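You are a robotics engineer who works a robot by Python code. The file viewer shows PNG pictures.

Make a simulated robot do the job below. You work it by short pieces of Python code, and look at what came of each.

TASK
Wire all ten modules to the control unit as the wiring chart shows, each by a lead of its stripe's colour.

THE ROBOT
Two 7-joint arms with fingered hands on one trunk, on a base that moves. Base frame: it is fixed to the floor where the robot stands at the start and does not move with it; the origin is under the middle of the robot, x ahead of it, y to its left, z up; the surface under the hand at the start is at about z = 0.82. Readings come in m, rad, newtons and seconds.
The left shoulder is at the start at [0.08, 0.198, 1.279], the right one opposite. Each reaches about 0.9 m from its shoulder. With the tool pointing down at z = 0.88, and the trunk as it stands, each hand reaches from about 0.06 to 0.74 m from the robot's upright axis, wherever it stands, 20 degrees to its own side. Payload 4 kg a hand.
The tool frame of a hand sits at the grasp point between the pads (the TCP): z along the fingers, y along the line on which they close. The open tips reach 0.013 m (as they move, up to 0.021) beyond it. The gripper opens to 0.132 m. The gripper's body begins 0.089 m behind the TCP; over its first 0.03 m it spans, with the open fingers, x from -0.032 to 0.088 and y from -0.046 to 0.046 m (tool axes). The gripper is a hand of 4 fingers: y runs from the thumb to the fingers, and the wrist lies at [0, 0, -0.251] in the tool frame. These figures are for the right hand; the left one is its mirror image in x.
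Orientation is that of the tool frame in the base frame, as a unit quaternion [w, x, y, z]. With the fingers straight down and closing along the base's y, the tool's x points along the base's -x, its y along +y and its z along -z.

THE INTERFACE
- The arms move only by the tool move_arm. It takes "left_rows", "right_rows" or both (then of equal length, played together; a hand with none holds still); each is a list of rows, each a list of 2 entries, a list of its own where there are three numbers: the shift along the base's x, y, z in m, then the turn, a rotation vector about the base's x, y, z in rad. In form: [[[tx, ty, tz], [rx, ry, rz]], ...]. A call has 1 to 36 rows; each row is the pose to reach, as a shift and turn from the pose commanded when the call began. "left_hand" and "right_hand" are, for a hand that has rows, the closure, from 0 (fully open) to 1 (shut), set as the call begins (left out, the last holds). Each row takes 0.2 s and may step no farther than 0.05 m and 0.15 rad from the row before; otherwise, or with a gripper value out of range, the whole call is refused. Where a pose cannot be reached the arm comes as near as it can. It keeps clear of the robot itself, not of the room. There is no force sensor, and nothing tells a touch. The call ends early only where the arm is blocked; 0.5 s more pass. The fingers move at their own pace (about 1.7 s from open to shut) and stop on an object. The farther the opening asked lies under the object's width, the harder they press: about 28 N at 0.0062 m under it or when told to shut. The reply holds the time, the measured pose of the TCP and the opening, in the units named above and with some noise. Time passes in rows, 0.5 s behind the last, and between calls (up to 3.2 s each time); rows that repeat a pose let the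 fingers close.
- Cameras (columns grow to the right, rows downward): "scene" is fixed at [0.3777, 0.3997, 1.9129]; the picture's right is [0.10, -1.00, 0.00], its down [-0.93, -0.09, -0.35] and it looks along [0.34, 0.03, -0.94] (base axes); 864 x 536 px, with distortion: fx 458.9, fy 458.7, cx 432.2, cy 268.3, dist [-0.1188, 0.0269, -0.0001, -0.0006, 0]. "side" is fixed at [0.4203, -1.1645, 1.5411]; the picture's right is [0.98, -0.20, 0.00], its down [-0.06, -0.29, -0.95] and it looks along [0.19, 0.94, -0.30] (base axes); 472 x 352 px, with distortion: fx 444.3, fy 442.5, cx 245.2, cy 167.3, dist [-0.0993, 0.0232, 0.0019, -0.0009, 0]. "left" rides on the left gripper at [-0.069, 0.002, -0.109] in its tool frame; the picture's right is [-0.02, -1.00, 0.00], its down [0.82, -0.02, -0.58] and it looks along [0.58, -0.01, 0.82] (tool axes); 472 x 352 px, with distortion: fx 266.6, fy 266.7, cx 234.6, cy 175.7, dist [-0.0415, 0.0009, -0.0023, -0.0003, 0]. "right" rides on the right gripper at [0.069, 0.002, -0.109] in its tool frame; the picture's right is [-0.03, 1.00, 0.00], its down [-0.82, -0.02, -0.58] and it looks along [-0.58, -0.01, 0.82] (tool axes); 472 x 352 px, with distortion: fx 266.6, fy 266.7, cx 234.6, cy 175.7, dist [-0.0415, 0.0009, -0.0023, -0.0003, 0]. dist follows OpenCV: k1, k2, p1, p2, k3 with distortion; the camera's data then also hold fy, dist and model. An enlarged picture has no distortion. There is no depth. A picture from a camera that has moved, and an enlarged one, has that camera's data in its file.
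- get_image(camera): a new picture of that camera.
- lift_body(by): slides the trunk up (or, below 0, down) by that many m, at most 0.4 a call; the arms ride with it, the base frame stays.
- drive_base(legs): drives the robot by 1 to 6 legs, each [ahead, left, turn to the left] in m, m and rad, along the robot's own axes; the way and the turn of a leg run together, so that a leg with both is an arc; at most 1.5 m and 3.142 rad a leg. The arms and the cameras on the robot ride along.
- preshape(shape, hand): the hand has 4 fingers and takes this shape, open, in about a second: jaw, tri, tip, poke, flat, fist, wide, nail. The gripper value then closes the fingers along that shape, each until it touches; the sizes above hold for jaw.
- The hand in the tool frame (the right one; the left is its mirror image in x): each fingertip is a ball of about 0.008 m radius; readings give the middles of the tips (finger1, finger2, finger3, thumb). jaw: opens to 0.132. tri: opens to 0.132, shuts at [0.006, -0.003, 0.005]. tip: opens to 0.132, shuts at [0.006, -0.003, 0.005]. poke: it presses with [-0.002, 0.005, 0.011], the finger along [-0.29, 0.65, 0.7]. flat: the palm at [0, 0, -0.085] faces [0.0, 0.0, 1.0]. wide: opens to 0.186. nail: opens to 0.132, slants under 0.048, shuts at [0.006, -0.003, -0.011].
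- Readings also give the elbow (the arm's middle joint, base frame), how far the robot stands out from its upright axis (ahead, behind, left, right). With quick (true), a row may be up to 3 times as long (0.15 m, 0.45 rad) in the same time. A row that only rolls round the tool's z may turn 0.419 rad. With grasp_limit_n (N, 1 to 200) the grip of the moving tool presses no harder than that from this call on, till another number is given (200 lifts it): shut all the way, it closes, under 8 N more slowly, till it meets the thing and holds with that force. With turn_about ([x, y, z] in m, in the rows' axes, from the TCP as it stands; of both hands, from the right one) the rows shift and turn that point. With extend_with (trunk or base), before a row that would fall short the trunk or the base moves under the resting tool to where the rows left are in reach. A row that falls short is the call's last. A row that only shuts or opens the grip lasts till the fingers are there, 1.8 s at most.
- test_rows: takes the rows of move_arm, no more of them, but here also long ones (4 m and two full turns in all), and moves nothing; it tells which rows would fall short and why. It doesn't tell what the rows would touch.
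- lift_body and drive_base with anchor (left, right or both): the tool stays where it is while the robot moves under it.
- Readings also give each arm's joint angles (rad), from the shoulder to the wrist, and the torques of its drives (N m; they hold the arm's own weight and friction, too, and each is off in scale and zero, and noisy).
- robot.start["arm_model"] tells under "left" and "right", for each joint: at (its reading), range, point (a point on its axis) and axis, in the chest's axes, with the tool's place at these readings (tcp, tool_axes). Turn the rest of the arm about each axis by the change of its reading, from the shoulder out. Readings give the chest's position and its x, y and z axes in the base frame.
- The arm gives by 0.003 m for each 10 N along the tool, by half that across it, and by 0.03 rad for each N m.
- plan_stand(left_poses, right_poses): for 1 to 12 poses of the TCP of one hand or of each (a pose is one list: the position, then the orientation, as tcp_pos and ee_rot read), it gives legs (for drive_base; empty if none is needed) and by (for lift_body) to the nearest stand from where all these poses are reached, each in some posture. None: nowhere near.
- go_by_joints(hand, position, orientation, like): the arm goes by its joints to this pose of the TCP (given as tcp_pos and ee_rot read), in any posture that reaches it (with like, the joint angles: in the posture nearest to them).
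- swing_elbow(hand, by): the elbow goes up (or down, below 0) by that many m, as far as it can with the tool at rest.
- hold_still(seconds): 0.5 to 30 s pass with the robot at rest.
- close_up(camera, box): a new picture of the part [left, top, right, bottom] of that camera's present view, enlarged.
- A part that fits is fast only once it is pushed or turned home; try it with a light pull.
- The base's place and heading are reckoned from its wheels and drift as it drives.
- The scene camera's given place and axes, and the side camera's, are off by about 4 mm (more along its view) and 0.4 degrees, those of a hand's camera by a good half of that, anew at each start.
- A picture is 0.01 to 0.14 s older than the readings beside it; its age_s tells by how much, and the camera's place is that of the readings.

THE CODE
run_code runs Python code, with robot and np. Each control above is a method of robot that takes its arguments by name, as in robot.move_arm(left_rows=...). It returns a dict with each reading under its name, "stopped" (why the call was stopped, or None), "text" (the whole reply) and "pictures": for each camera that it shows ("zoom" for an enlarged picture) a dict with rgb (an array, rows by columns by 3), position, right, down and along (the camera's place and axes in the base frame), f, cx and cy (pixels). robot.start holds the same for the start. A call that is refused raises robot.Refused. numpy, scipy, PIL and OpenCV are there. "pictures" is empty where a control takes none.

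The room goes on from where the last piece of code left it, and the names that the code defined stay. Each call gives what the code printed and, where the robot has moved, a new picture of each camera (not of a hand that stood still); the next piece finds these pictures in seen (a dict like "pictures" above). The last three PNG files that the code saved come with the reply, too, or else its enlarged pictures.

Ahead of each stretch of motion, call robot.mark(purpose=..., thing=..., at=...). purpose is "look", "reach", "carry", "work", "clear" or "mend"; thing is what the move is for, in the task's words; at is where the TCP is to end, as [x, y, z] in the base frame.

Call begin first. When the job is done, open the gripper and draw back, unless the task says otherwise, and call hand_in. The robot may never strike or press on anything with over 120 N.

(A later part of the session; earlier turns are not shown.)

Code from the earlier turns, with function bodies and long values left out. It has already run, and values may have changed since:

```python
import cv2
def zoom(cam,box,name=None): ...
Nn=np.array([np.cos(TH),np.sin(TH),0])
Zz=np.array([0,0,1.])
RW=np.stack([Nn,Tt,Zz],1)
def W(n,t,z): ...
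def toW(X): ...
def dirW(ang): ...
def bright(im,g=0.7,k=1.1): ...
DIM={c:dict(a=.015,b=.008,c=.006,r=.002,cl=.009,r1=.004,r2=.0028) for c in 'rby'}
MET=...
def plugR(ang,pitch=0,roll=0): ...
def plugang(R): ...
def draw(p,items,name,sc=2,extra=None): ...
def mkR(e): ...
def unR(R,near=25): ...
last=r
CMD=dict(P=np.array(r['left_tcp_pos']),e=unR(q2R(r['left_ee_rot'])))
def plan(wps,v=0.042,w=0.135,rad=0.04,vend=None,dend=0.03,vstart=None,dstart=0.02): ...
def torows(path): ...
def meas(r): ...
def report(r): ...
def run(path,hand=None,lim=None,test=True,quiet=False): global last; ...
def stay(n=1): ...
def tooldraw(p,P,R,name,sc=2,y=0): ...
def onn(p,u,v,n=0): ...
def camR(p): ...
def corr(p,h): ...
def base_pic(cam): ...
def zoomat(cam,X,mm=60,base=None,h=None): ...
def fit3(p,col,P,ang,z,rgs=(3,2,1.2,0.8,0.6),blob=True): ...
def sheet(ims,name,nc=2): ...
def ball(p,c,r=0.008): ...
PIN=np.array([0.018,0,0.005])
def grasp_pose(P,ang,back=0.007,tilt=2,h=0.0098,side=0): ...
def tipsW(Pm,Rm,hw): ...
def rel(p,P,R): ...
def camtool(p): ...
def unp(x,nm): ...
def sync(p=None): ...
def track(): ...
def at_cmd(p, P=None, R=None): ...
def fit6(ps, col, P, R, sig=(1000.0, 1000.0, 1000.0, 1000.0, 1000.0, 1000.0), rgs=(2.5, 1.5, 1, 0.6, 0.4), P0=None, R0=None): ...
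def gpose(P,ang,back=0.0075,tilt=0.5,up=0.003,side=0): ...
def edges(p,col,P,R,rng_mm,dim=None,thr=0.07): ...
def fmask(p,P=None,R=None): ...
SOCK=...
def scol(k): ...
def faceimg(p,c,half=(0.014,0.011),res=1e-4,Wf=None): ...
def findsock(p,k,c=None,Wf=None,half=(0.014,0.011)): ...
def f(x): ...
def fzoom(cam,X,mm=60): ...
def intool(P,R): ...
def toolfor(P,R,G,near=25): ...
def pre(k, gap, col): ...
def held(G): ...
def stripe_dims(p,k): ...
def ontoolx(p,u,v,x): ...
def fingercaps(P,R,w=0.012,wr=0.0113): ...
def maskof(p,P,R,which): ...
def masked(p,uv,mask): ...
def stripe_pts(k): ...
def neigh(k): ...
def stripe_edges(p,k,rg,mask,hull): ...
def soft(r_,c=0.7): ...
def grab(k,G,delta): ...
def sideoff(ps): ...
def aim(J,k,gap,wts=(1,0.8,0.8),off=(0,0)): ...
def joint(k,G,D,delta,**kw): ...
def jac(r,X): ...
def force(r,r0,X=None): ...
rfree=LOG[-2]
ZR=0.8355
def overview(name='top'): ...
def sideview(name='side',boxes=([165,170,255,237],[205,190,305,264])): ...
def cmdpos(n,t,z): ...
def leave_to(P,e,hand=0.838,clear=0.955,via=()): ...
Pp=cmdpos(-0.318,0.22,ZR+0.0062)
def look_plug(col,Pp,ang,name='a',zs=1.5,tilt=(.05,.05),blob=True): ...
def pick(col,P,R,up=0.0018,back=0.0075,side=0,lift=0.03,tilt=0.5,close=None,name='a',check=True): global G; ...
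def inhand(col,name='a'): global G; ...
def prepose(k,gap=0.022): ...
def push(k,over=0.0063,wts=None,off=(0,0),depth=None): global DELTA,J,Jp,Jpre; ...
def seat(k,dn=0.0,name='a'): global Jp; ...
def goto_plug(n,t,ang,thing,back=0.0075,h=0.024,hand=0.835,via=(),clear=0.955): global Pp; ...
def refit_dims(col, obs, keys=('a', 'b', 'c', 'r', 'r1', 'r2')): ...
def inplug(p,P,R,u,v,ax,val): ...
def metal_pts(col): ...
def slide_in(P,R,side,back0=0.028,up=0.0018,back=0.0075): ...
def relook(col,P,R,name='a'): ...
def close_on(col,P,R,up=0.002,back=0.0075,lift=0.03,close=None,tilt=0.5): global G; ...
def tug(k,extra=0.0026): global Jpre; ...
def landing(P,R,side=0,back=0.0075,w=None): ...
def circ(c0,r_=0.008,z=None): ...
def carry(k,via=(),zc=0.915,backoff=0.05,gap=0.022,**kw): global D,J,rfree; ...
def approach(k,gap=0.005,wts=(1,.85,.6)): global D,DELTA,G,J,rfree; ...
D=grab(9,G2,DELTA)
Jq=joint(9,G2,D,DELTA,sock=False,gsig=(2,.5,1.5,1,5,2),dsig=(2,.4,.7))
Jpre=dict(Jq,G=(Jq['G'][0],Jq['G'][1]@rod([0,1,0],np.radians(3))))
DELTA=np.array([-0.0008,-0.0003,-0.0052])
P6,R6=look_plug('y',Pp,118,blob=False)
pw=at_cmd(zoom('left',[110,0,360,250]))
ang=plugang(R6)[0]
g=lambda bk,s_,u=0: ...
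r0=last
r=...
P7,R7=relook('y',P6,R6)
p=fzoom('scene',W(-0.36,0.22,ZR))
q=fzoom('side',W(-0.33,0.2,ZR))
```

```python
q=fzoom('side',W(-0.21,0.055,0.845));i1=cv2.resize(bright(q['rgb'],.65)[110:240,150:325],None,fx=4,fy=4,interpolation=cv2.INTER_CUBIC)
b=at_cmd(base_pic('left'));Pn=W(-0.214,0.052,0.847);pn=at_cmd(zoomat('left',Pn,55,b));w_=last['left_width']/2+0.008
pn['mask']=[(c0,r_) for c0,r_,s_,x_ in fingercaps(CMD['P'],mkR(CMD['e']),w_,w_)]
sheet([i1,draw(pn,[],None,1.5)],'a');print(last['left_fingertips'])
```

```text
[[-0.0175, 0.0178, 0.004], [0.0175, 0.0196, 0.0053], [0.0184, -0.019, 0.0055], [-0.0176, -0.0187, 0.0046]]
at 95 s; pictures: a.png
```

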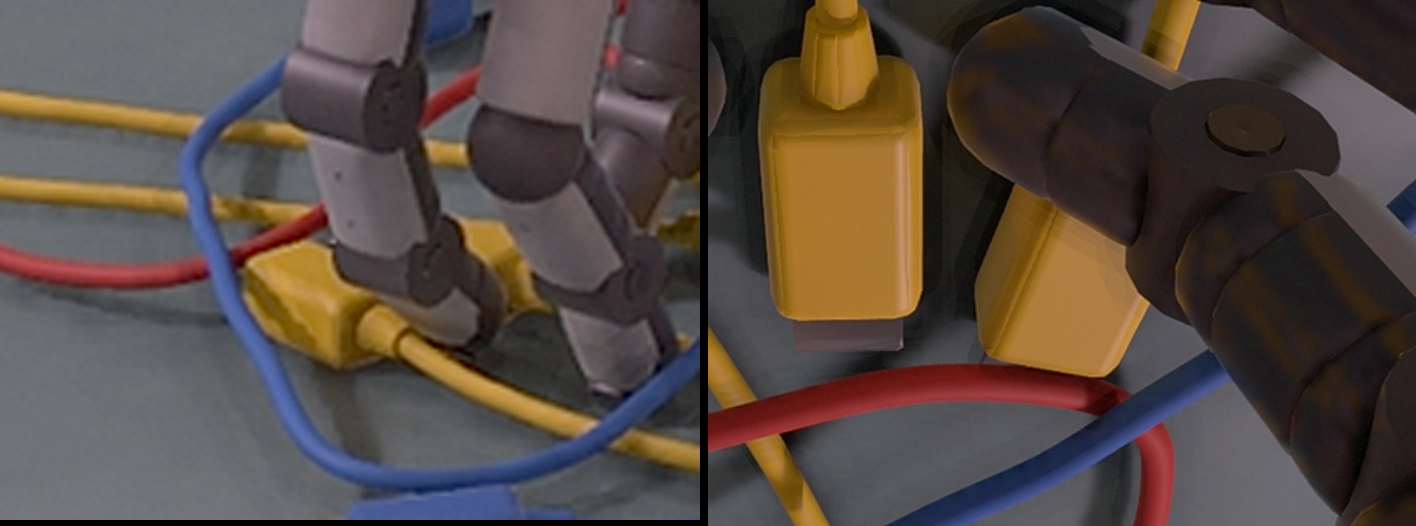

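```python
r0=last;r=run(plan([gpose(P7,123,back=0.0068,side=-0.0012,up=0.0028)],v=0.003),quiet=True);print(force(r,r0,CMD['P']))
P8,R8=relook('y',P7,R7)
```

```text
(array([-0.4,  1. , -0.1]), 2.3)
pinch in plug [-11.52  -0.2    2.84] [-0.1916  0.0603  0.8468] [125.2   1.8  -0.1] {'med': 0.31, 'n': 133, 'sd': [0.14, 0.2, 0.3, 0.27, 0.62, 0.14]}
at 96 s; pictures: scene, left, side, a.png
```

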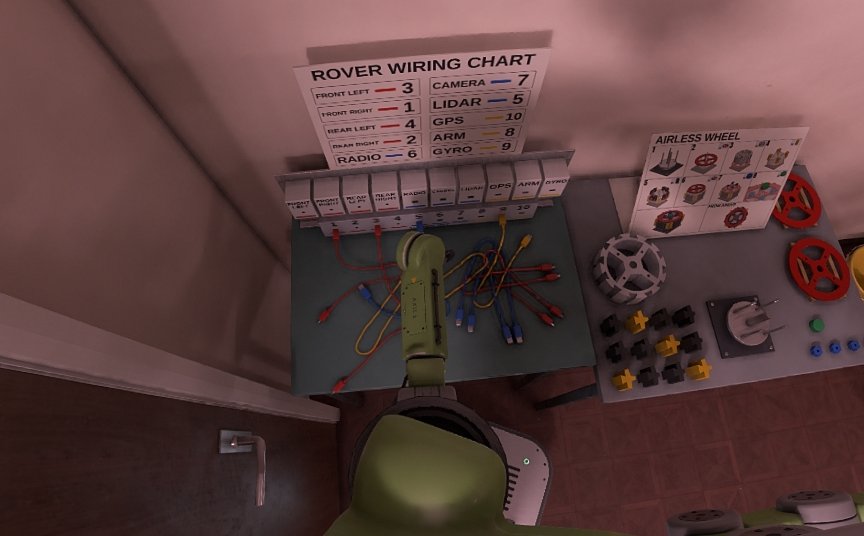

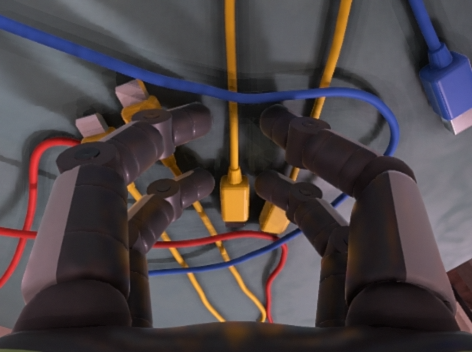

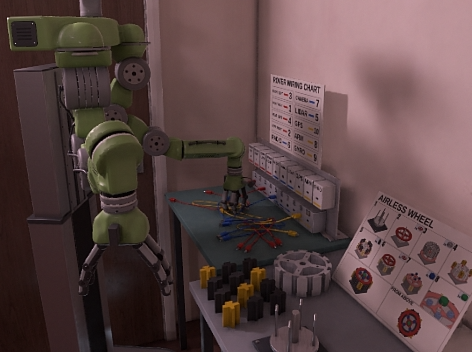

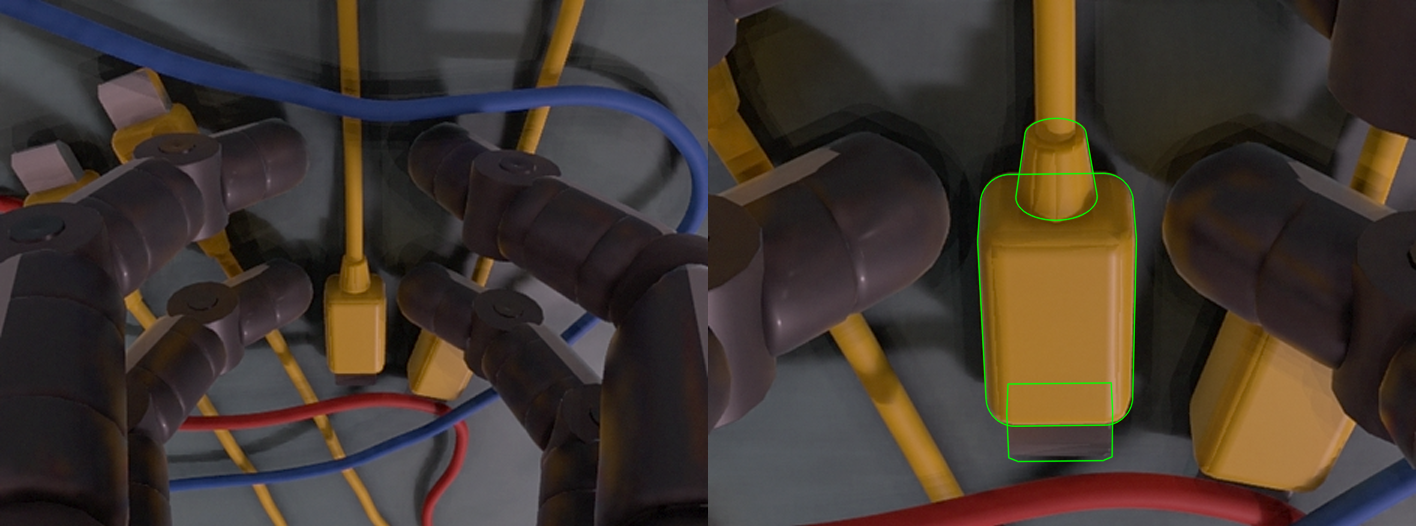

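```python
robot.mark(purpose='mend',thing='part the two yellow plugs',at=gpose(P8,124,up=0.0028)[0].tolist())
g=lambda bk,s_:gpose(P8,124,back=bk,side=s_,up=0.003);r0=last
r=run(plan([g(0.024,0),g(0.024,0.0095),g(0.022,-0.0003),g(0.011,-0.0003)],v=0.006,vend=0.004,dend=0.01,rad=0.0012),quiet=True);print(force(r,r0,CMD['P']))
P9,R9=relook('y',P8-0.003*R8[:,0],R8)
```

```text
(array([-0.3, -1.1,  2.6]), 2.2)
pinch in plug [-11.07  -0.2    3.78] [-0.1918  0.0604  0.8465] [125.1   2.7  -0.2] {'med': 0.41, 'n': 135, 'sd': [0.15, 0.21, 0.31, 0.28, 0.65, 0.14]}
at 99 s; pictures: scene, side, a.png
```

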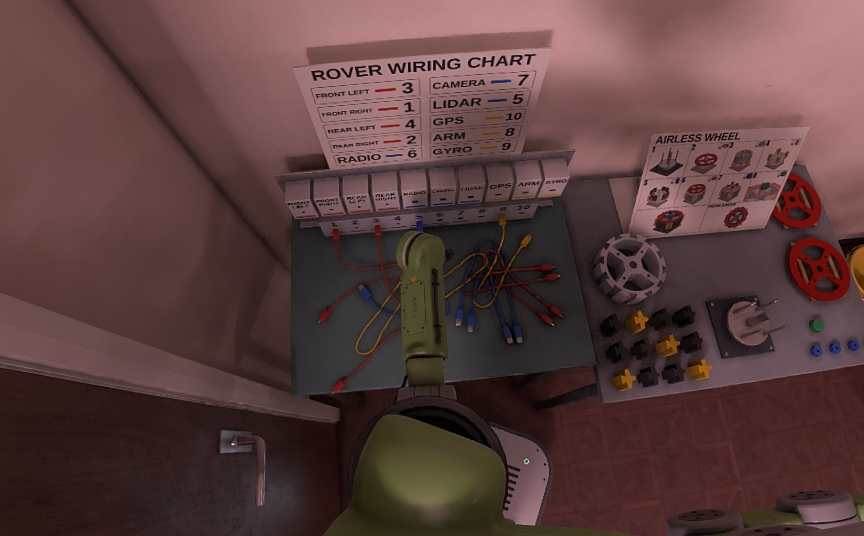

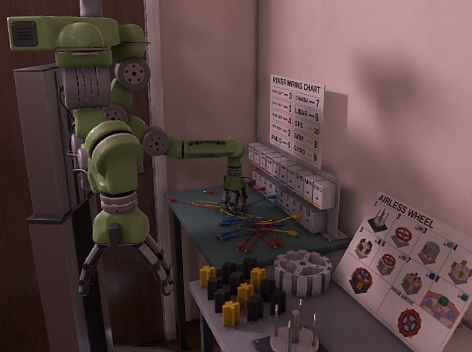

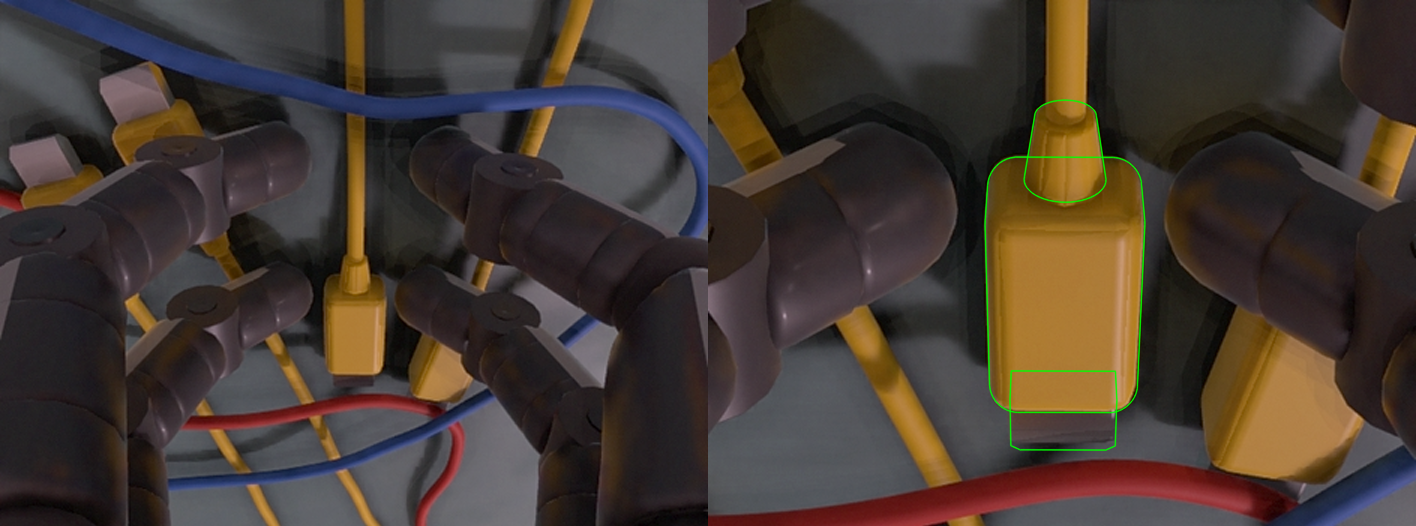

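```python
g=lambda bk,s_,u:gpose(P9,125,back=bk,side=s_,up=0.0022+u);r0=last
path=np.array([np.r_[g(*a_)] for a_ in ((0.011,-0.0005,0.006),(0.0095,-0.001,0.010),(0.0063,-0.001,0.009),(0.0063,-0.001,0.005),(0.0063,-0.001,0.002),(0.0063,-0.0005,0))])
r=run(path,quiet=True);print(force(r,r0,CMD['P']))
P9,R9=relook('y',P9,R9)
```

```text
(array([ 2. , -0.2, -3.3]), 1.6)
pinch in plug [-8.11 -1.06  4.33] [-0.1935  0.0618  0.8449] [125.7   4.   -0.3] {'med': 0.41, 'n': 136, 'sd': [0.15, 0.19, 0.3, 0.27, 0.69, 0.14]}
at 100 s; pictures: scene, left, side, a.png
```

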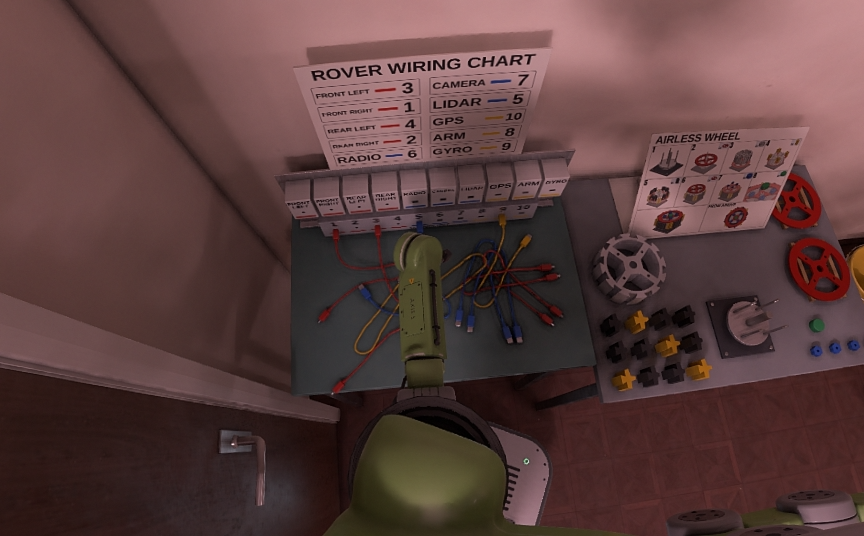

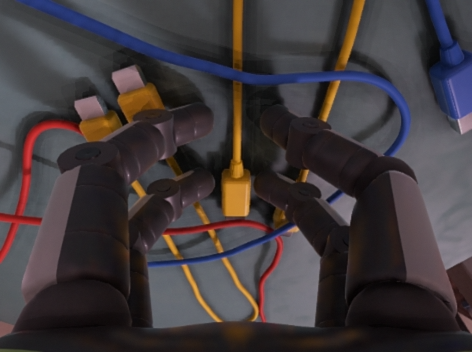

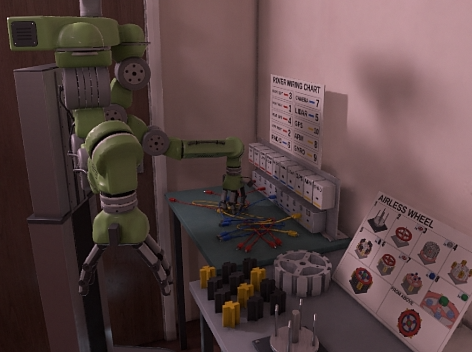

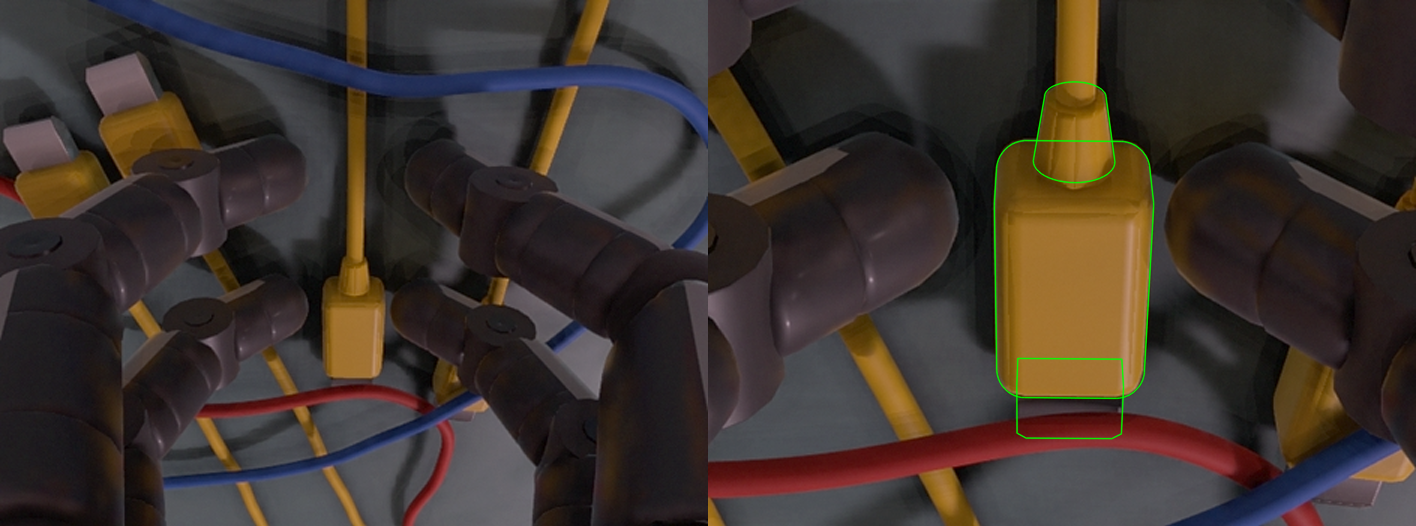

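```python
Rf=plugR(125.5);Pg=CMD['P']+0.0005*Zz+0.0008*dirW(125.5+90)+0.0005*dirW(125.5);eg=np.array([125.3,0.5,0]);G=(np.array([0.0255,0,0.0078]),mkR(eg).T@Rf)
robot.mark(purpose='carry',thing='yellow plug to port 8',at=prepose(8)[0].tolist())
d=dirW(125.3)
path=np.r_[np.tile(np.r_[Pg,eg],(3,1)),[np.r_[Pg+u*Zz-bk*d,eg] for u,bk in ((0.002,0.003),(0.005,0.009),(0.013,0.015),(0.024,0.019),(0.032,0.02))]]
r=run(path,hand=1.0,test=False);inhand('y');sideview()
```

```text
t 102.4 stop None W [-0.1673  0.0251  0.8859] e [124.92   0.81  -0.17] err mm [-0.52  0.74 -0.14] w 0.0001 q [0.367, -0.499, 1.335, 0.733, 0.607, -1.915, 1.311] cz 1.4072
G [26.88 -0.2   6.63] ypr [ 1.77 10.37 -0.12] {'med': 0.34, 'n': 84, 'sd': [0.25, 0.34, 0.52, 1.05, 1.94, 0.25]} [[-0.0177, 0.0063, 0.0062], [0.0178, 0.013, 0.0046], [0.0179, -0.0129, 0.0044], [-0.0184, -0.0007, 0.0049]]
at 103 s; pictures: scene, left, side, a.png, side.png
```

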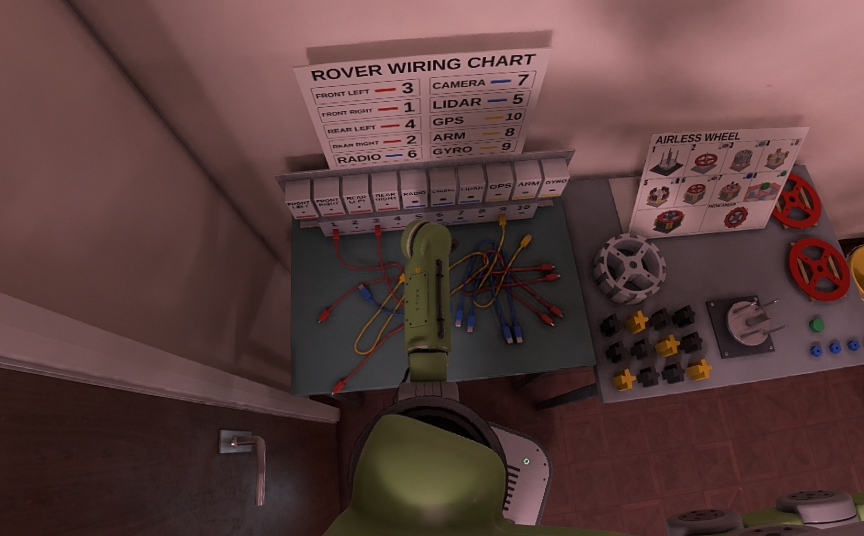

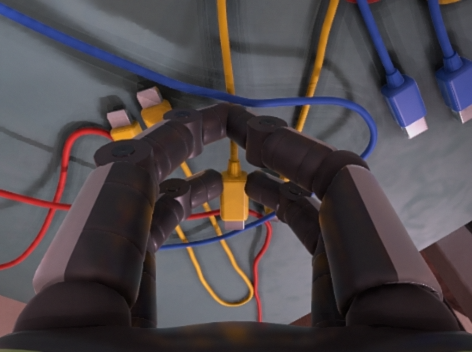

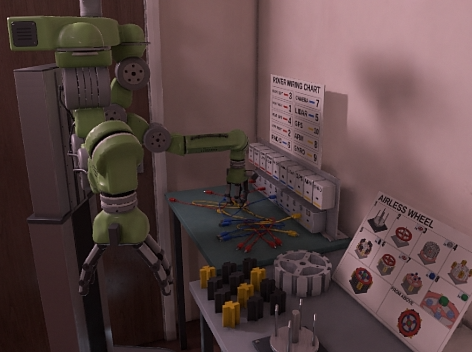

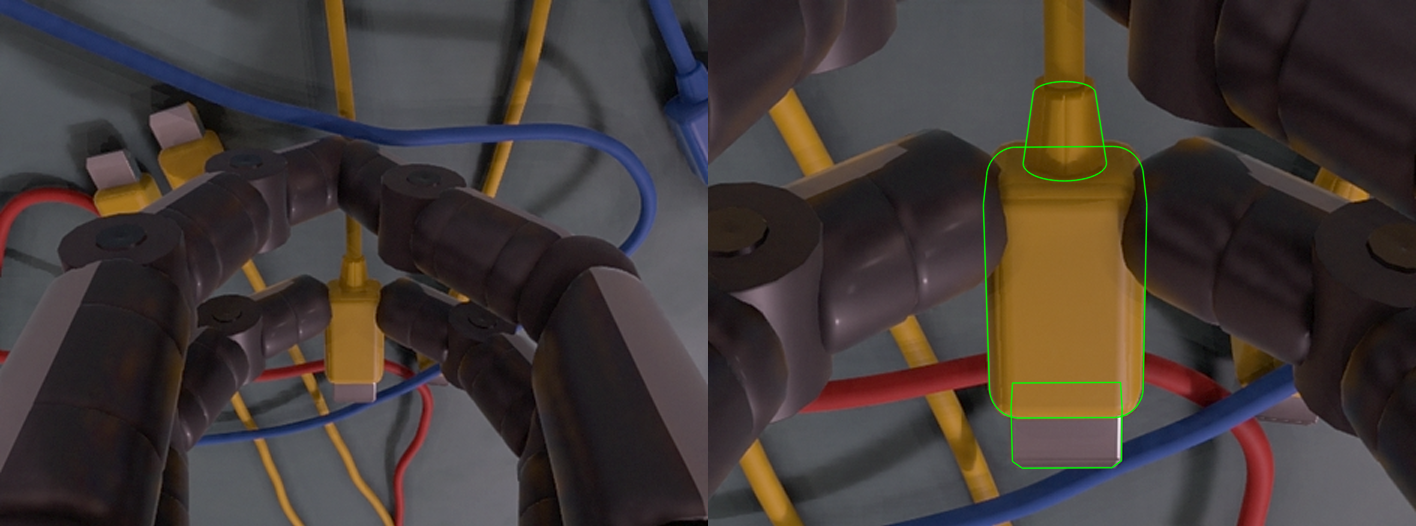

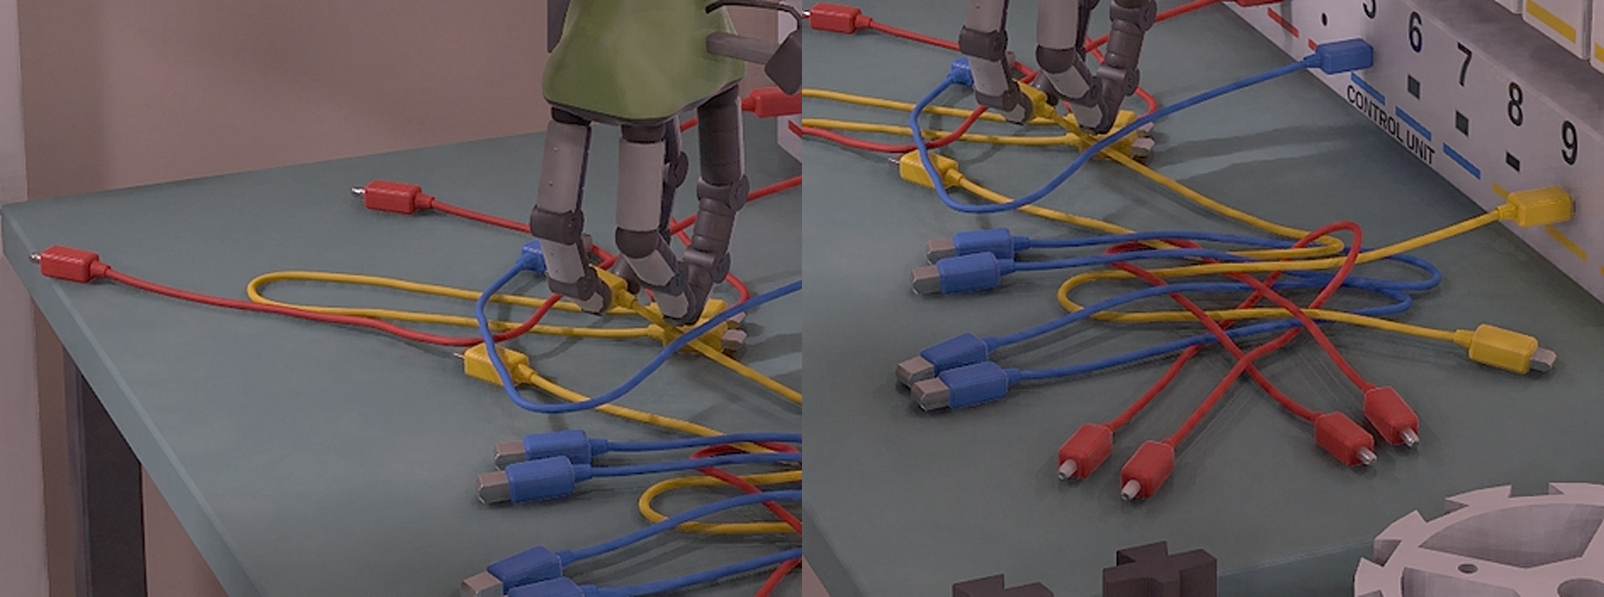

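```python
def prepose(k,gap=0.022,tilt=None):
    col=scol(k);rel=plugang(mkR([0,0,0])@G[1]);t_=np.clip(-rel[1],-1,8) if tilt is None else tilt
    e=np.array([-rel[0],t_,np.clip(-rel[2],-6,6)]);Rt=mkR(e);tip=Rt@(G[0]+G[1][:,0]*(DIM[col]['a']+MET[col]['l']))
    return W(*(SOCK[k]-DELTA-[gap,0,0]))-tip,e
def carry(k,via=(),zc=0.915,backoff=0.05,gap=0.022,hand=None,gsig=(2,1,2,3,8,4),**kw):
    global D,J,rfree
    Pe,ee=prepose(k,gap);c=toW(Pe)
    robot.mark(purpose='carry',thing={'r':'red','b':'blue','y':'yellow'}[scol(k)]+' plug to '+('port %d'%k if isinstance(k,int) else 'module '+k),at=Pe.tolist())
    path=plan(list(via)+([(W(c[0]-backoff,c[1],max(zc,c[2]+0.005)),ee)] if backoff else [])+[(Pe,ee)],**{**dict(vend=0.012,rad=0.06),**kw});print(len(path),'rows')
    rfree=run(path,hand=hand);print(rfree['left_fingertips']);D=grab(k,G,DELTA);J=joint(k,G,D,DELTA,gsig=gsig)
carry(8,via=[(W(-0.14,0.0,0.905),[60,.5,0]),(W(-0.11,-0.06,0.91),[5,.5,0])],zc=0.905,backoff=0.03,hand=0.945,v=0.03)
```

```text
24 rows
t 108.0 stop None W [-0.071  -0.1284  0.8889] e [-1.77 -0.9   0.19] err mm [-0.8   0.7  -0.93] w 0.0079 q [0.082, 0.237, 0.778, 0.525, 0.607, -1.888, -0.628] cz 1.4075
[[-0.0183, 0.011, 0.006], [0.0187, 0.0132, 0.0059], [0.0171, -0.0121, 0.0057], [-0.0181, -0.0119, 0.0047]]
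tip-socket mm [-22.77  -0.32   0.83] sd [0.2  0.15 0.32] plug ypr [-1.37 11.3  -0.11] sd(r,p,y) [1.16 0.69 0.2 ]
  delta [-0.94  0.07 -4.82] drot [-0.05 -0.39  0.11] G [26.38  0.03  7.3 ] dG [-0.49  0.24  0.67 -0.35 -2.04 -1.44] bias [-0.21  0.34  0.17] res [(86, 0.39), (25, 0.21), (42, 0.42), (2, 0.15)]
at 108 s; pictures: scene, left, side, a.png
```

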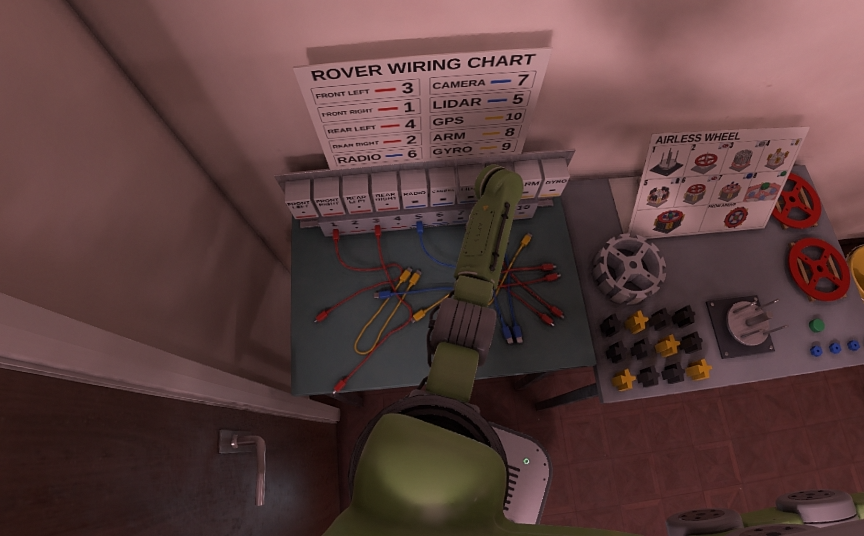

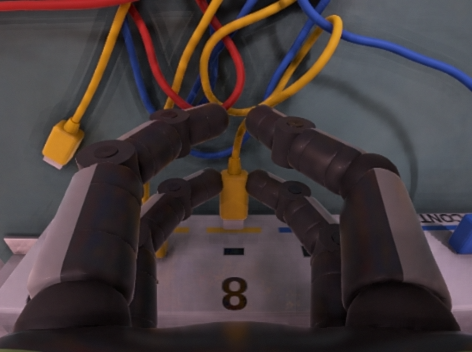

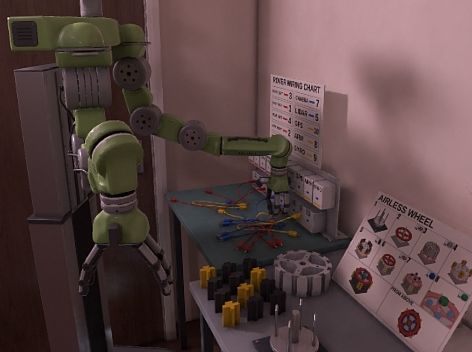

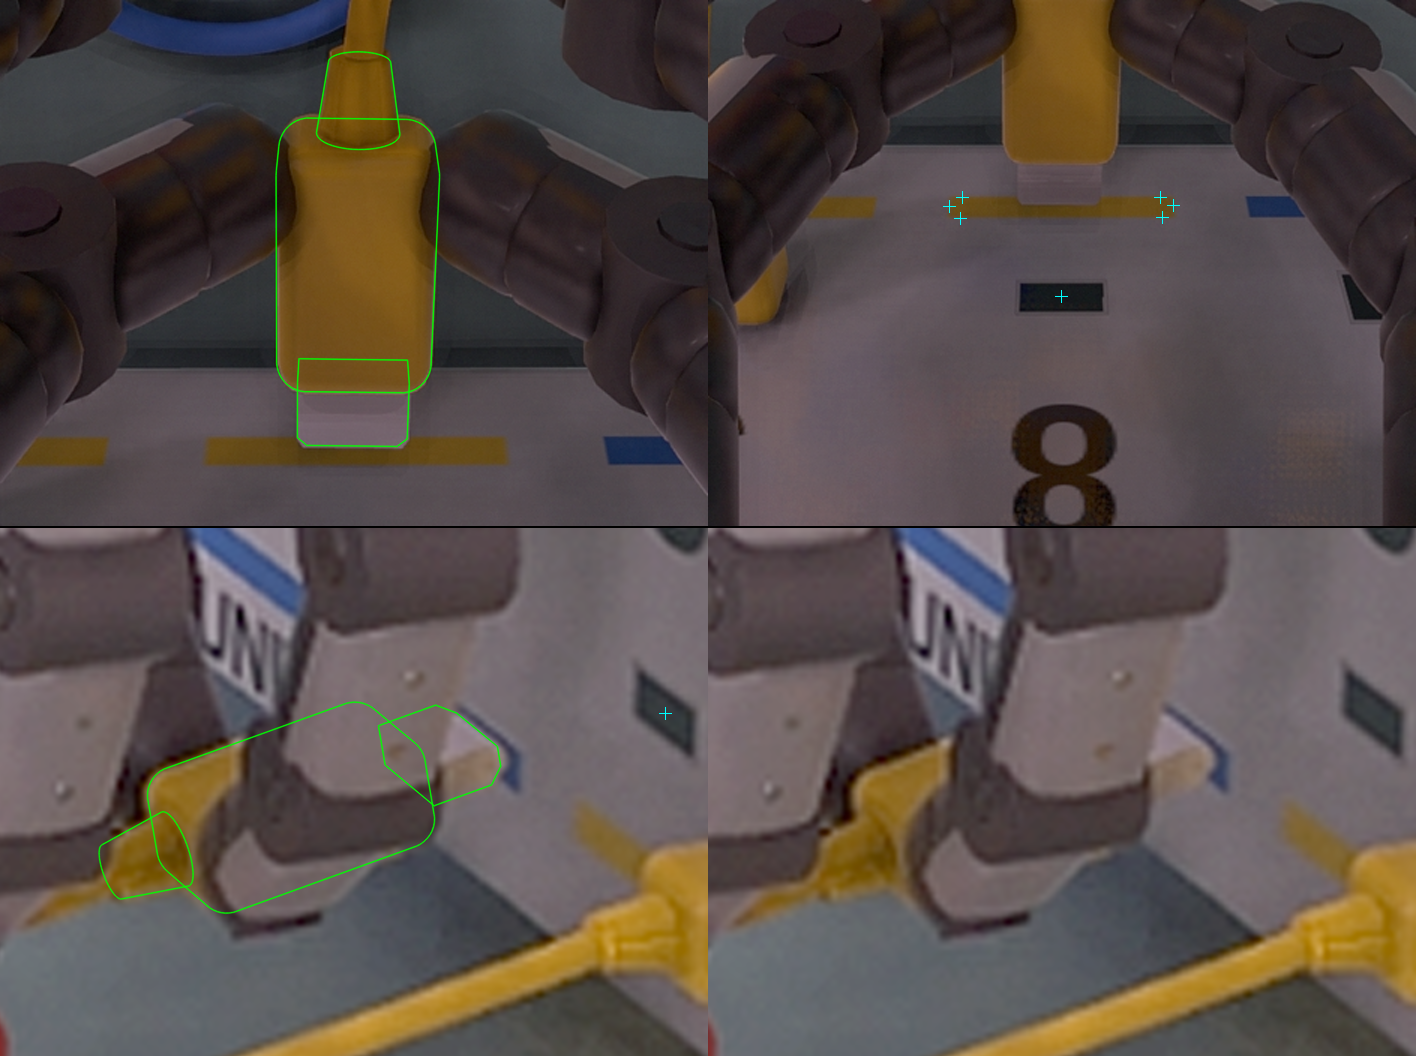

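```python
approach(8,0.007,wts=(1,0,0))
```

```text
t 108.9 stop None W [-0.0548 -0.129   0.8886] e [-0.62 -1.12  0.33] err mm [-0.36  0.94 -0.39] w 0.0079 q [0.091, 0.335, 0.705, 0.473, 0.59, -1.854, -0.637] cz 1.4065
tip-socket mm [-7.57 -0.02  2.2 ] sd [0.41 0.13 0.71] plug ypr [-0.03 13.49  0.03] sd(r,p,y) [1.13 1.28 0.21]
  delta [-0.7  0.1 -4.2] drot [ 0.35 -0.21  0.04] G [25.78  0.08  6.49] dG [-0.61  0.05 -0.81 -0.23 -2.38  0.12] bias [-0.78  0.02  0.04] res [(85, 0.52), (14, 0.29), (23, 0.33), (2, 0.16)]
at 109 s; pictures: scene, left, side, a.png
```

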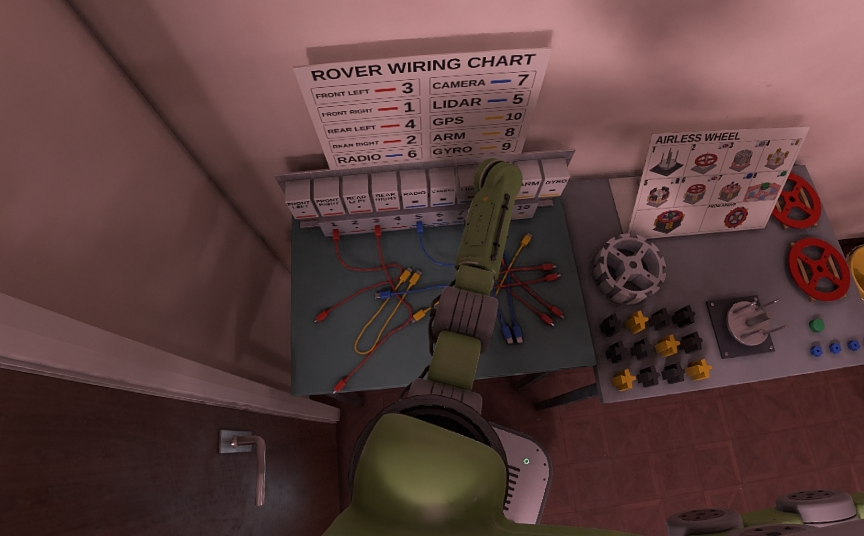

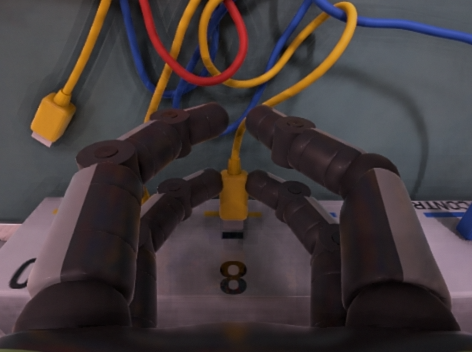

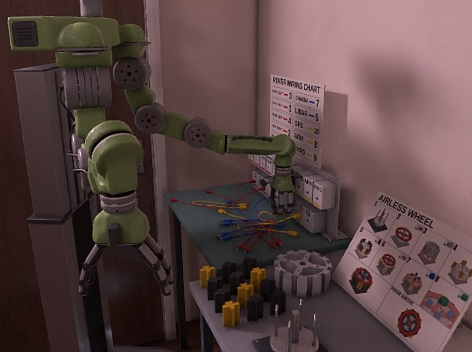

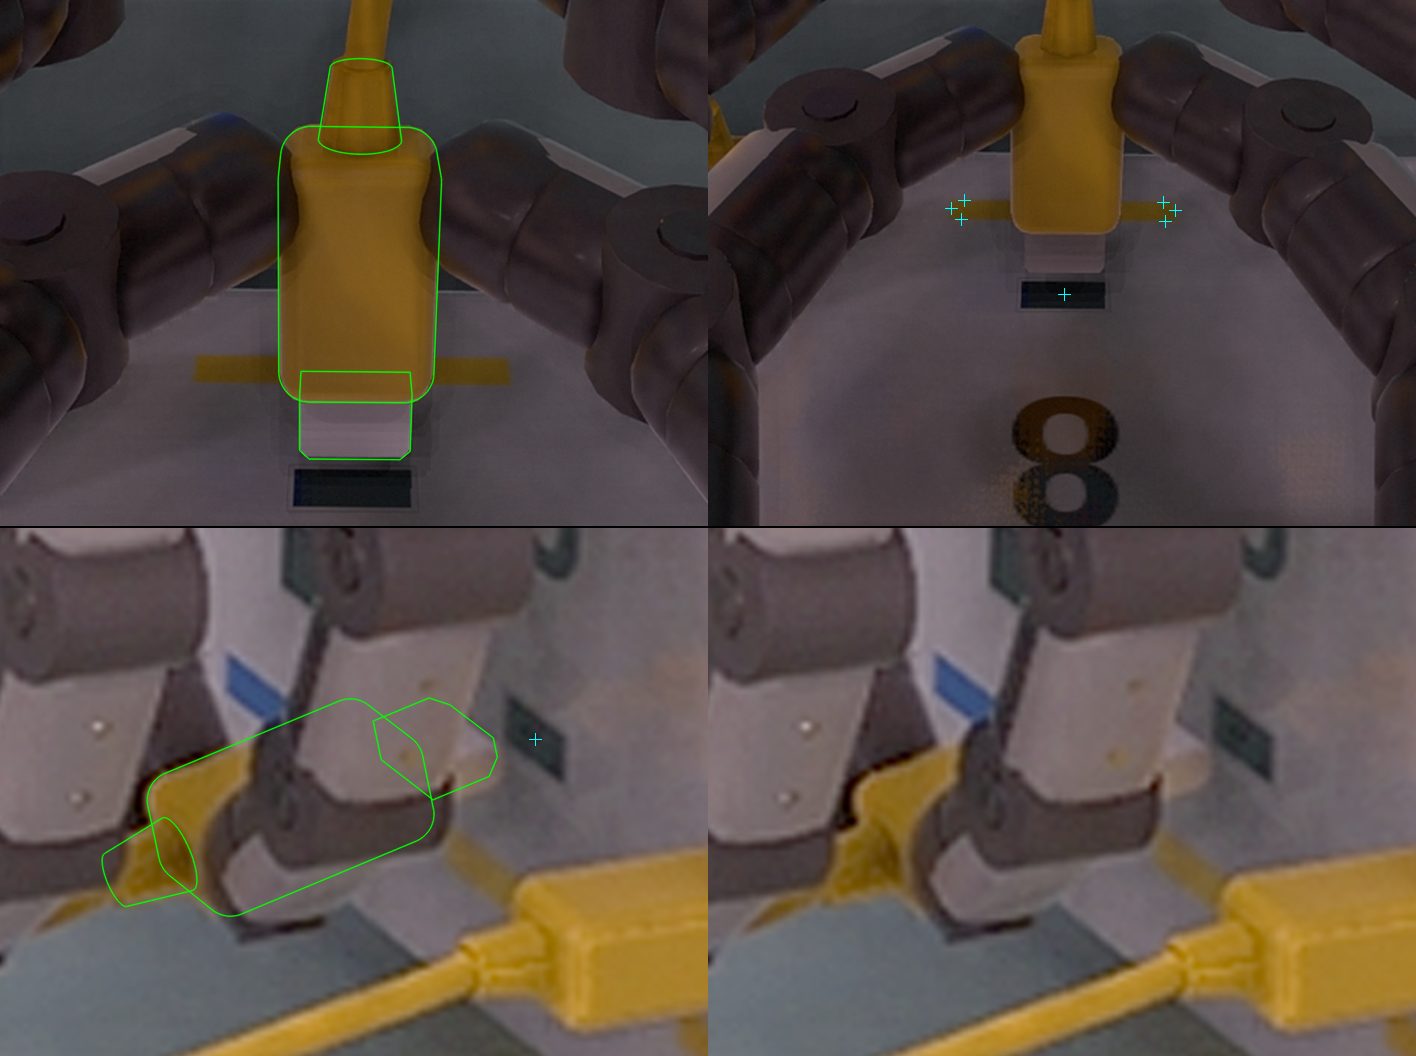

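```python
def enter(k,tipz=None,pitch=None,depth=0.003):
    global Jq,Jpre
    P0_=CMD['P'].copy();e0=CMD['e'].copy();tip=J['tip']*1e-3
    if tipz is not None: tip[2]=tipz
    pt=np.radians(plugang(J['R'])[1] if pitch is None else pitch);arm=J['G'][0][0]-0.018+DIM[scol(k)]['a']+MET[scol(k)]['l']
    A=P0_+RW@np.array([-tip[0]-0.003,-tip[1],-tip[2]-0.0003]);B=A+RW@np.array([0.003+depth,0,depth*np.tan(pt)])
    pinB=B+mkR(e0)@PIN;e1=np.array([e0[0],0.3,e0[2]]);C=pinB+RW@np.array([0.0015,0,arm*np.sin(pt)-depth*np.tan(pt)+0.0003])-mkR(e1)@PIN
    robot.mark(purpose='work',thing='set the plug into '+str(k),at=(C+0.005*Nn).tolist())
    r=run(plan([(A,e0),(B,e0),(C,e1)],v=0.003,w=0.02,rad=0.001));print(force(r,rfree),r['left_fingertips'][1:3])
    G2=(np.array([J['G'][0][0],J['G'][0][1],0.0078]),mkR(e1).T@plugR(0));D=grab(k,G2,DELTA);Jq=joint(k,G2,D,DELTA,sock=False,gsig=(2,.5,1.5,1,5,2),dsig=(2,.4,.7))
DELTA=np.array([-0.0009,0.0001,-0.0047])
enter(8,tipz=0.0009,pitch=11.5)
```

```text
t 110.9 stop None W [-0.045  -0.1282  0.8914] e [-0.5  -0.21  0.25] err mm [-2.46  1.72 -2.32] w 0.0077 q [0.096, 0.372, 0.675, 0.463, 0.574, -1.827, -0.649] cz 1.4067
(array([ 6.3, -0.3, -0.8]), 2.7) [[0.0187, 0.0132, 0.0059], [0.0171, -0.0121, 0.0057]]
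tip-socket mm [ 2.13 -0.4   1.05] sd [0.38 0.45 0.49] plug ypr [-0.35  6.65 -0.28] sd(r,p,y) [0.75 0.85 0.19]
  delta [-3.23 -0.08 -6.02] drot [-0.01  0.22 -0.07] G [25.49  0.09  8.29] dG [-0.29  0.02  0.49 -0.28 -6.87 -0.3 ] bias [-0.44  0.32 -0.04] res [(83, 0.62), (17, 0.31), (1, 0.23)]
at 111 s; pictures: scene, left, side, a.png
```

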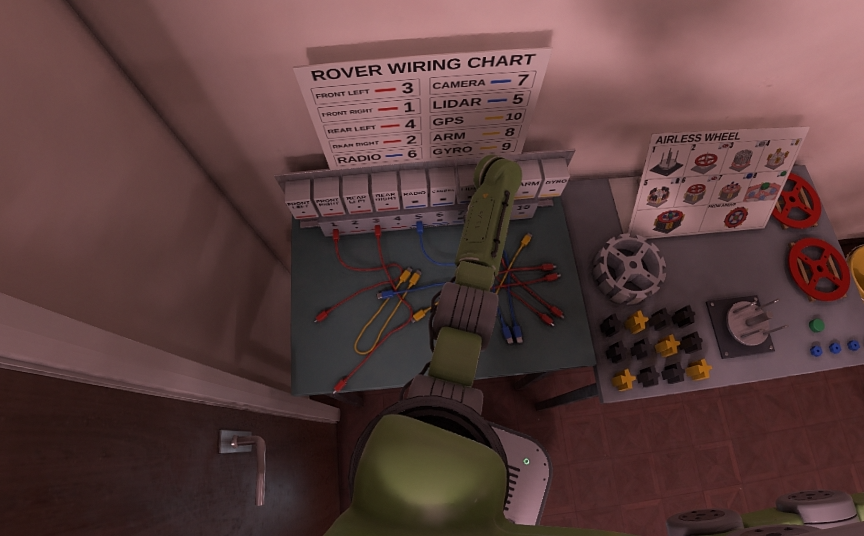

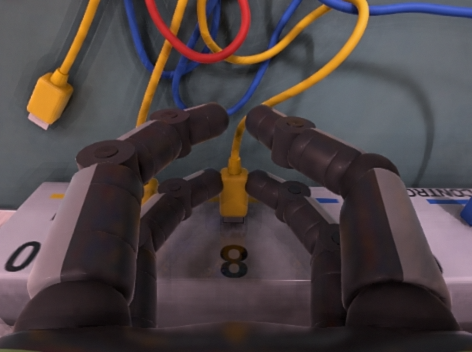

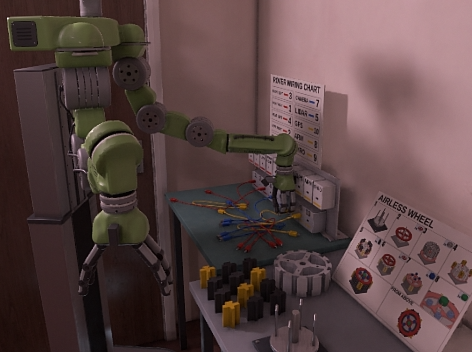

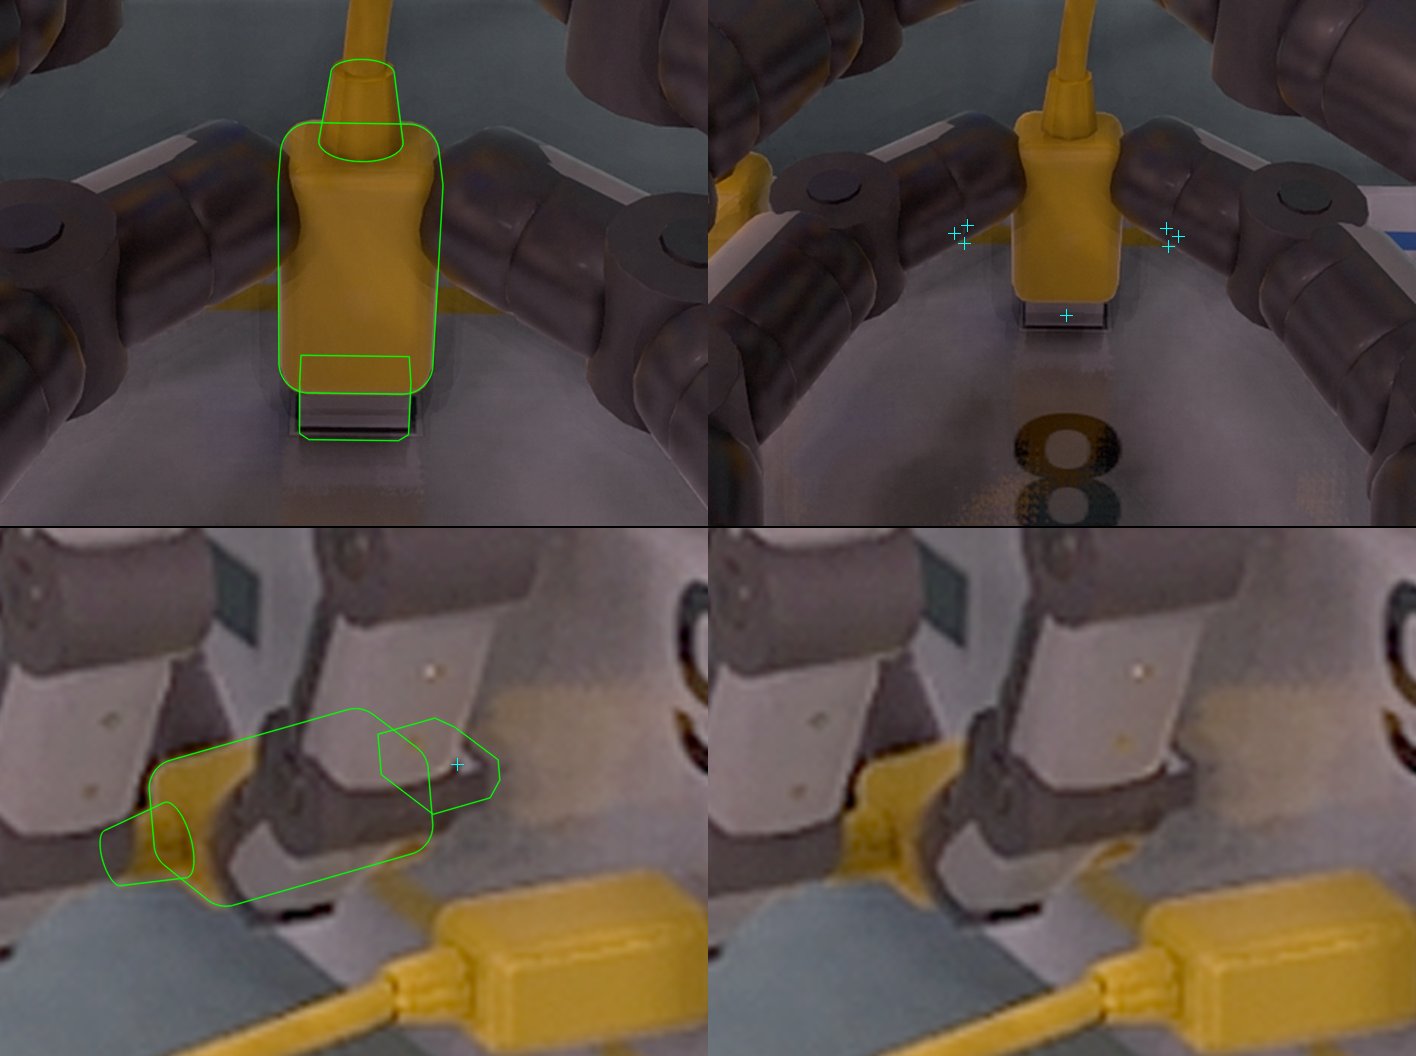

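```python
def finish(k,dz=0.0008,over=0.008):
    global Jpre
    d=MET[scol(k)]['l']-Jq['tip'][0]*1e-3+over-(DELTA[0]-Jq['delta'][0]);n=int(np.ceil(d/0.003))
    robot.mark(purpose='work',thing='press the plug home in '+str(k),at=(CMD['P']+(d-over)*Nn).tolist())
    r=run(np.array([np.r_[CMD['P']+d*u*Nn+dz*min(1,2*u)*Zz,CMD['e']+[0,0.5*u,0]] for u in np.arange(1,n+1)/n]));print(force(r,rfree),r['left_fingertips'][1:3])
    Jpre=dict(Jq,G=(Jq['G'][0],mkR(CMD['e']).T@plugR(0)));seat(k,-0.006)
finish(8)
```

```text
t 112.3 stop None W [-0.0377 -0.1289  0.8927] e [-0.73  0.27  0.44] err mm [-7.4   0.97 -1.82] w 0.0077 q [0.099, 0.426, 0.628, 0.438, 0.557, -1.799, -0.668] cz 1.407
(array([15.8, -0.7, -3.3]), 2.9) [[0.0182, 0.0128, 0.0054], [0.0182, -0.0125, 0.0051]]
tip-socket mm [ 8.78 -0.33  0.56] sd [0.34 0.45 0.38] plug ypr [-0.2   3.29 -0.1 ] sd(r,p,y) [0.69 0.66 0.18]
  delta [-7.66 -0.06 -6.66] drot [-0.02  0.18 -0.03] G [24.14  0.12  7.86] dG [-0.45  0.02 -0.43 -0.09 -3.47 -0.17] bias [-0.27  0.3   0.05] res [(79, 0.51), (18, 0.21), (2, 0.15)]
at 112 s; pictures: scene, left, side, a.png
```

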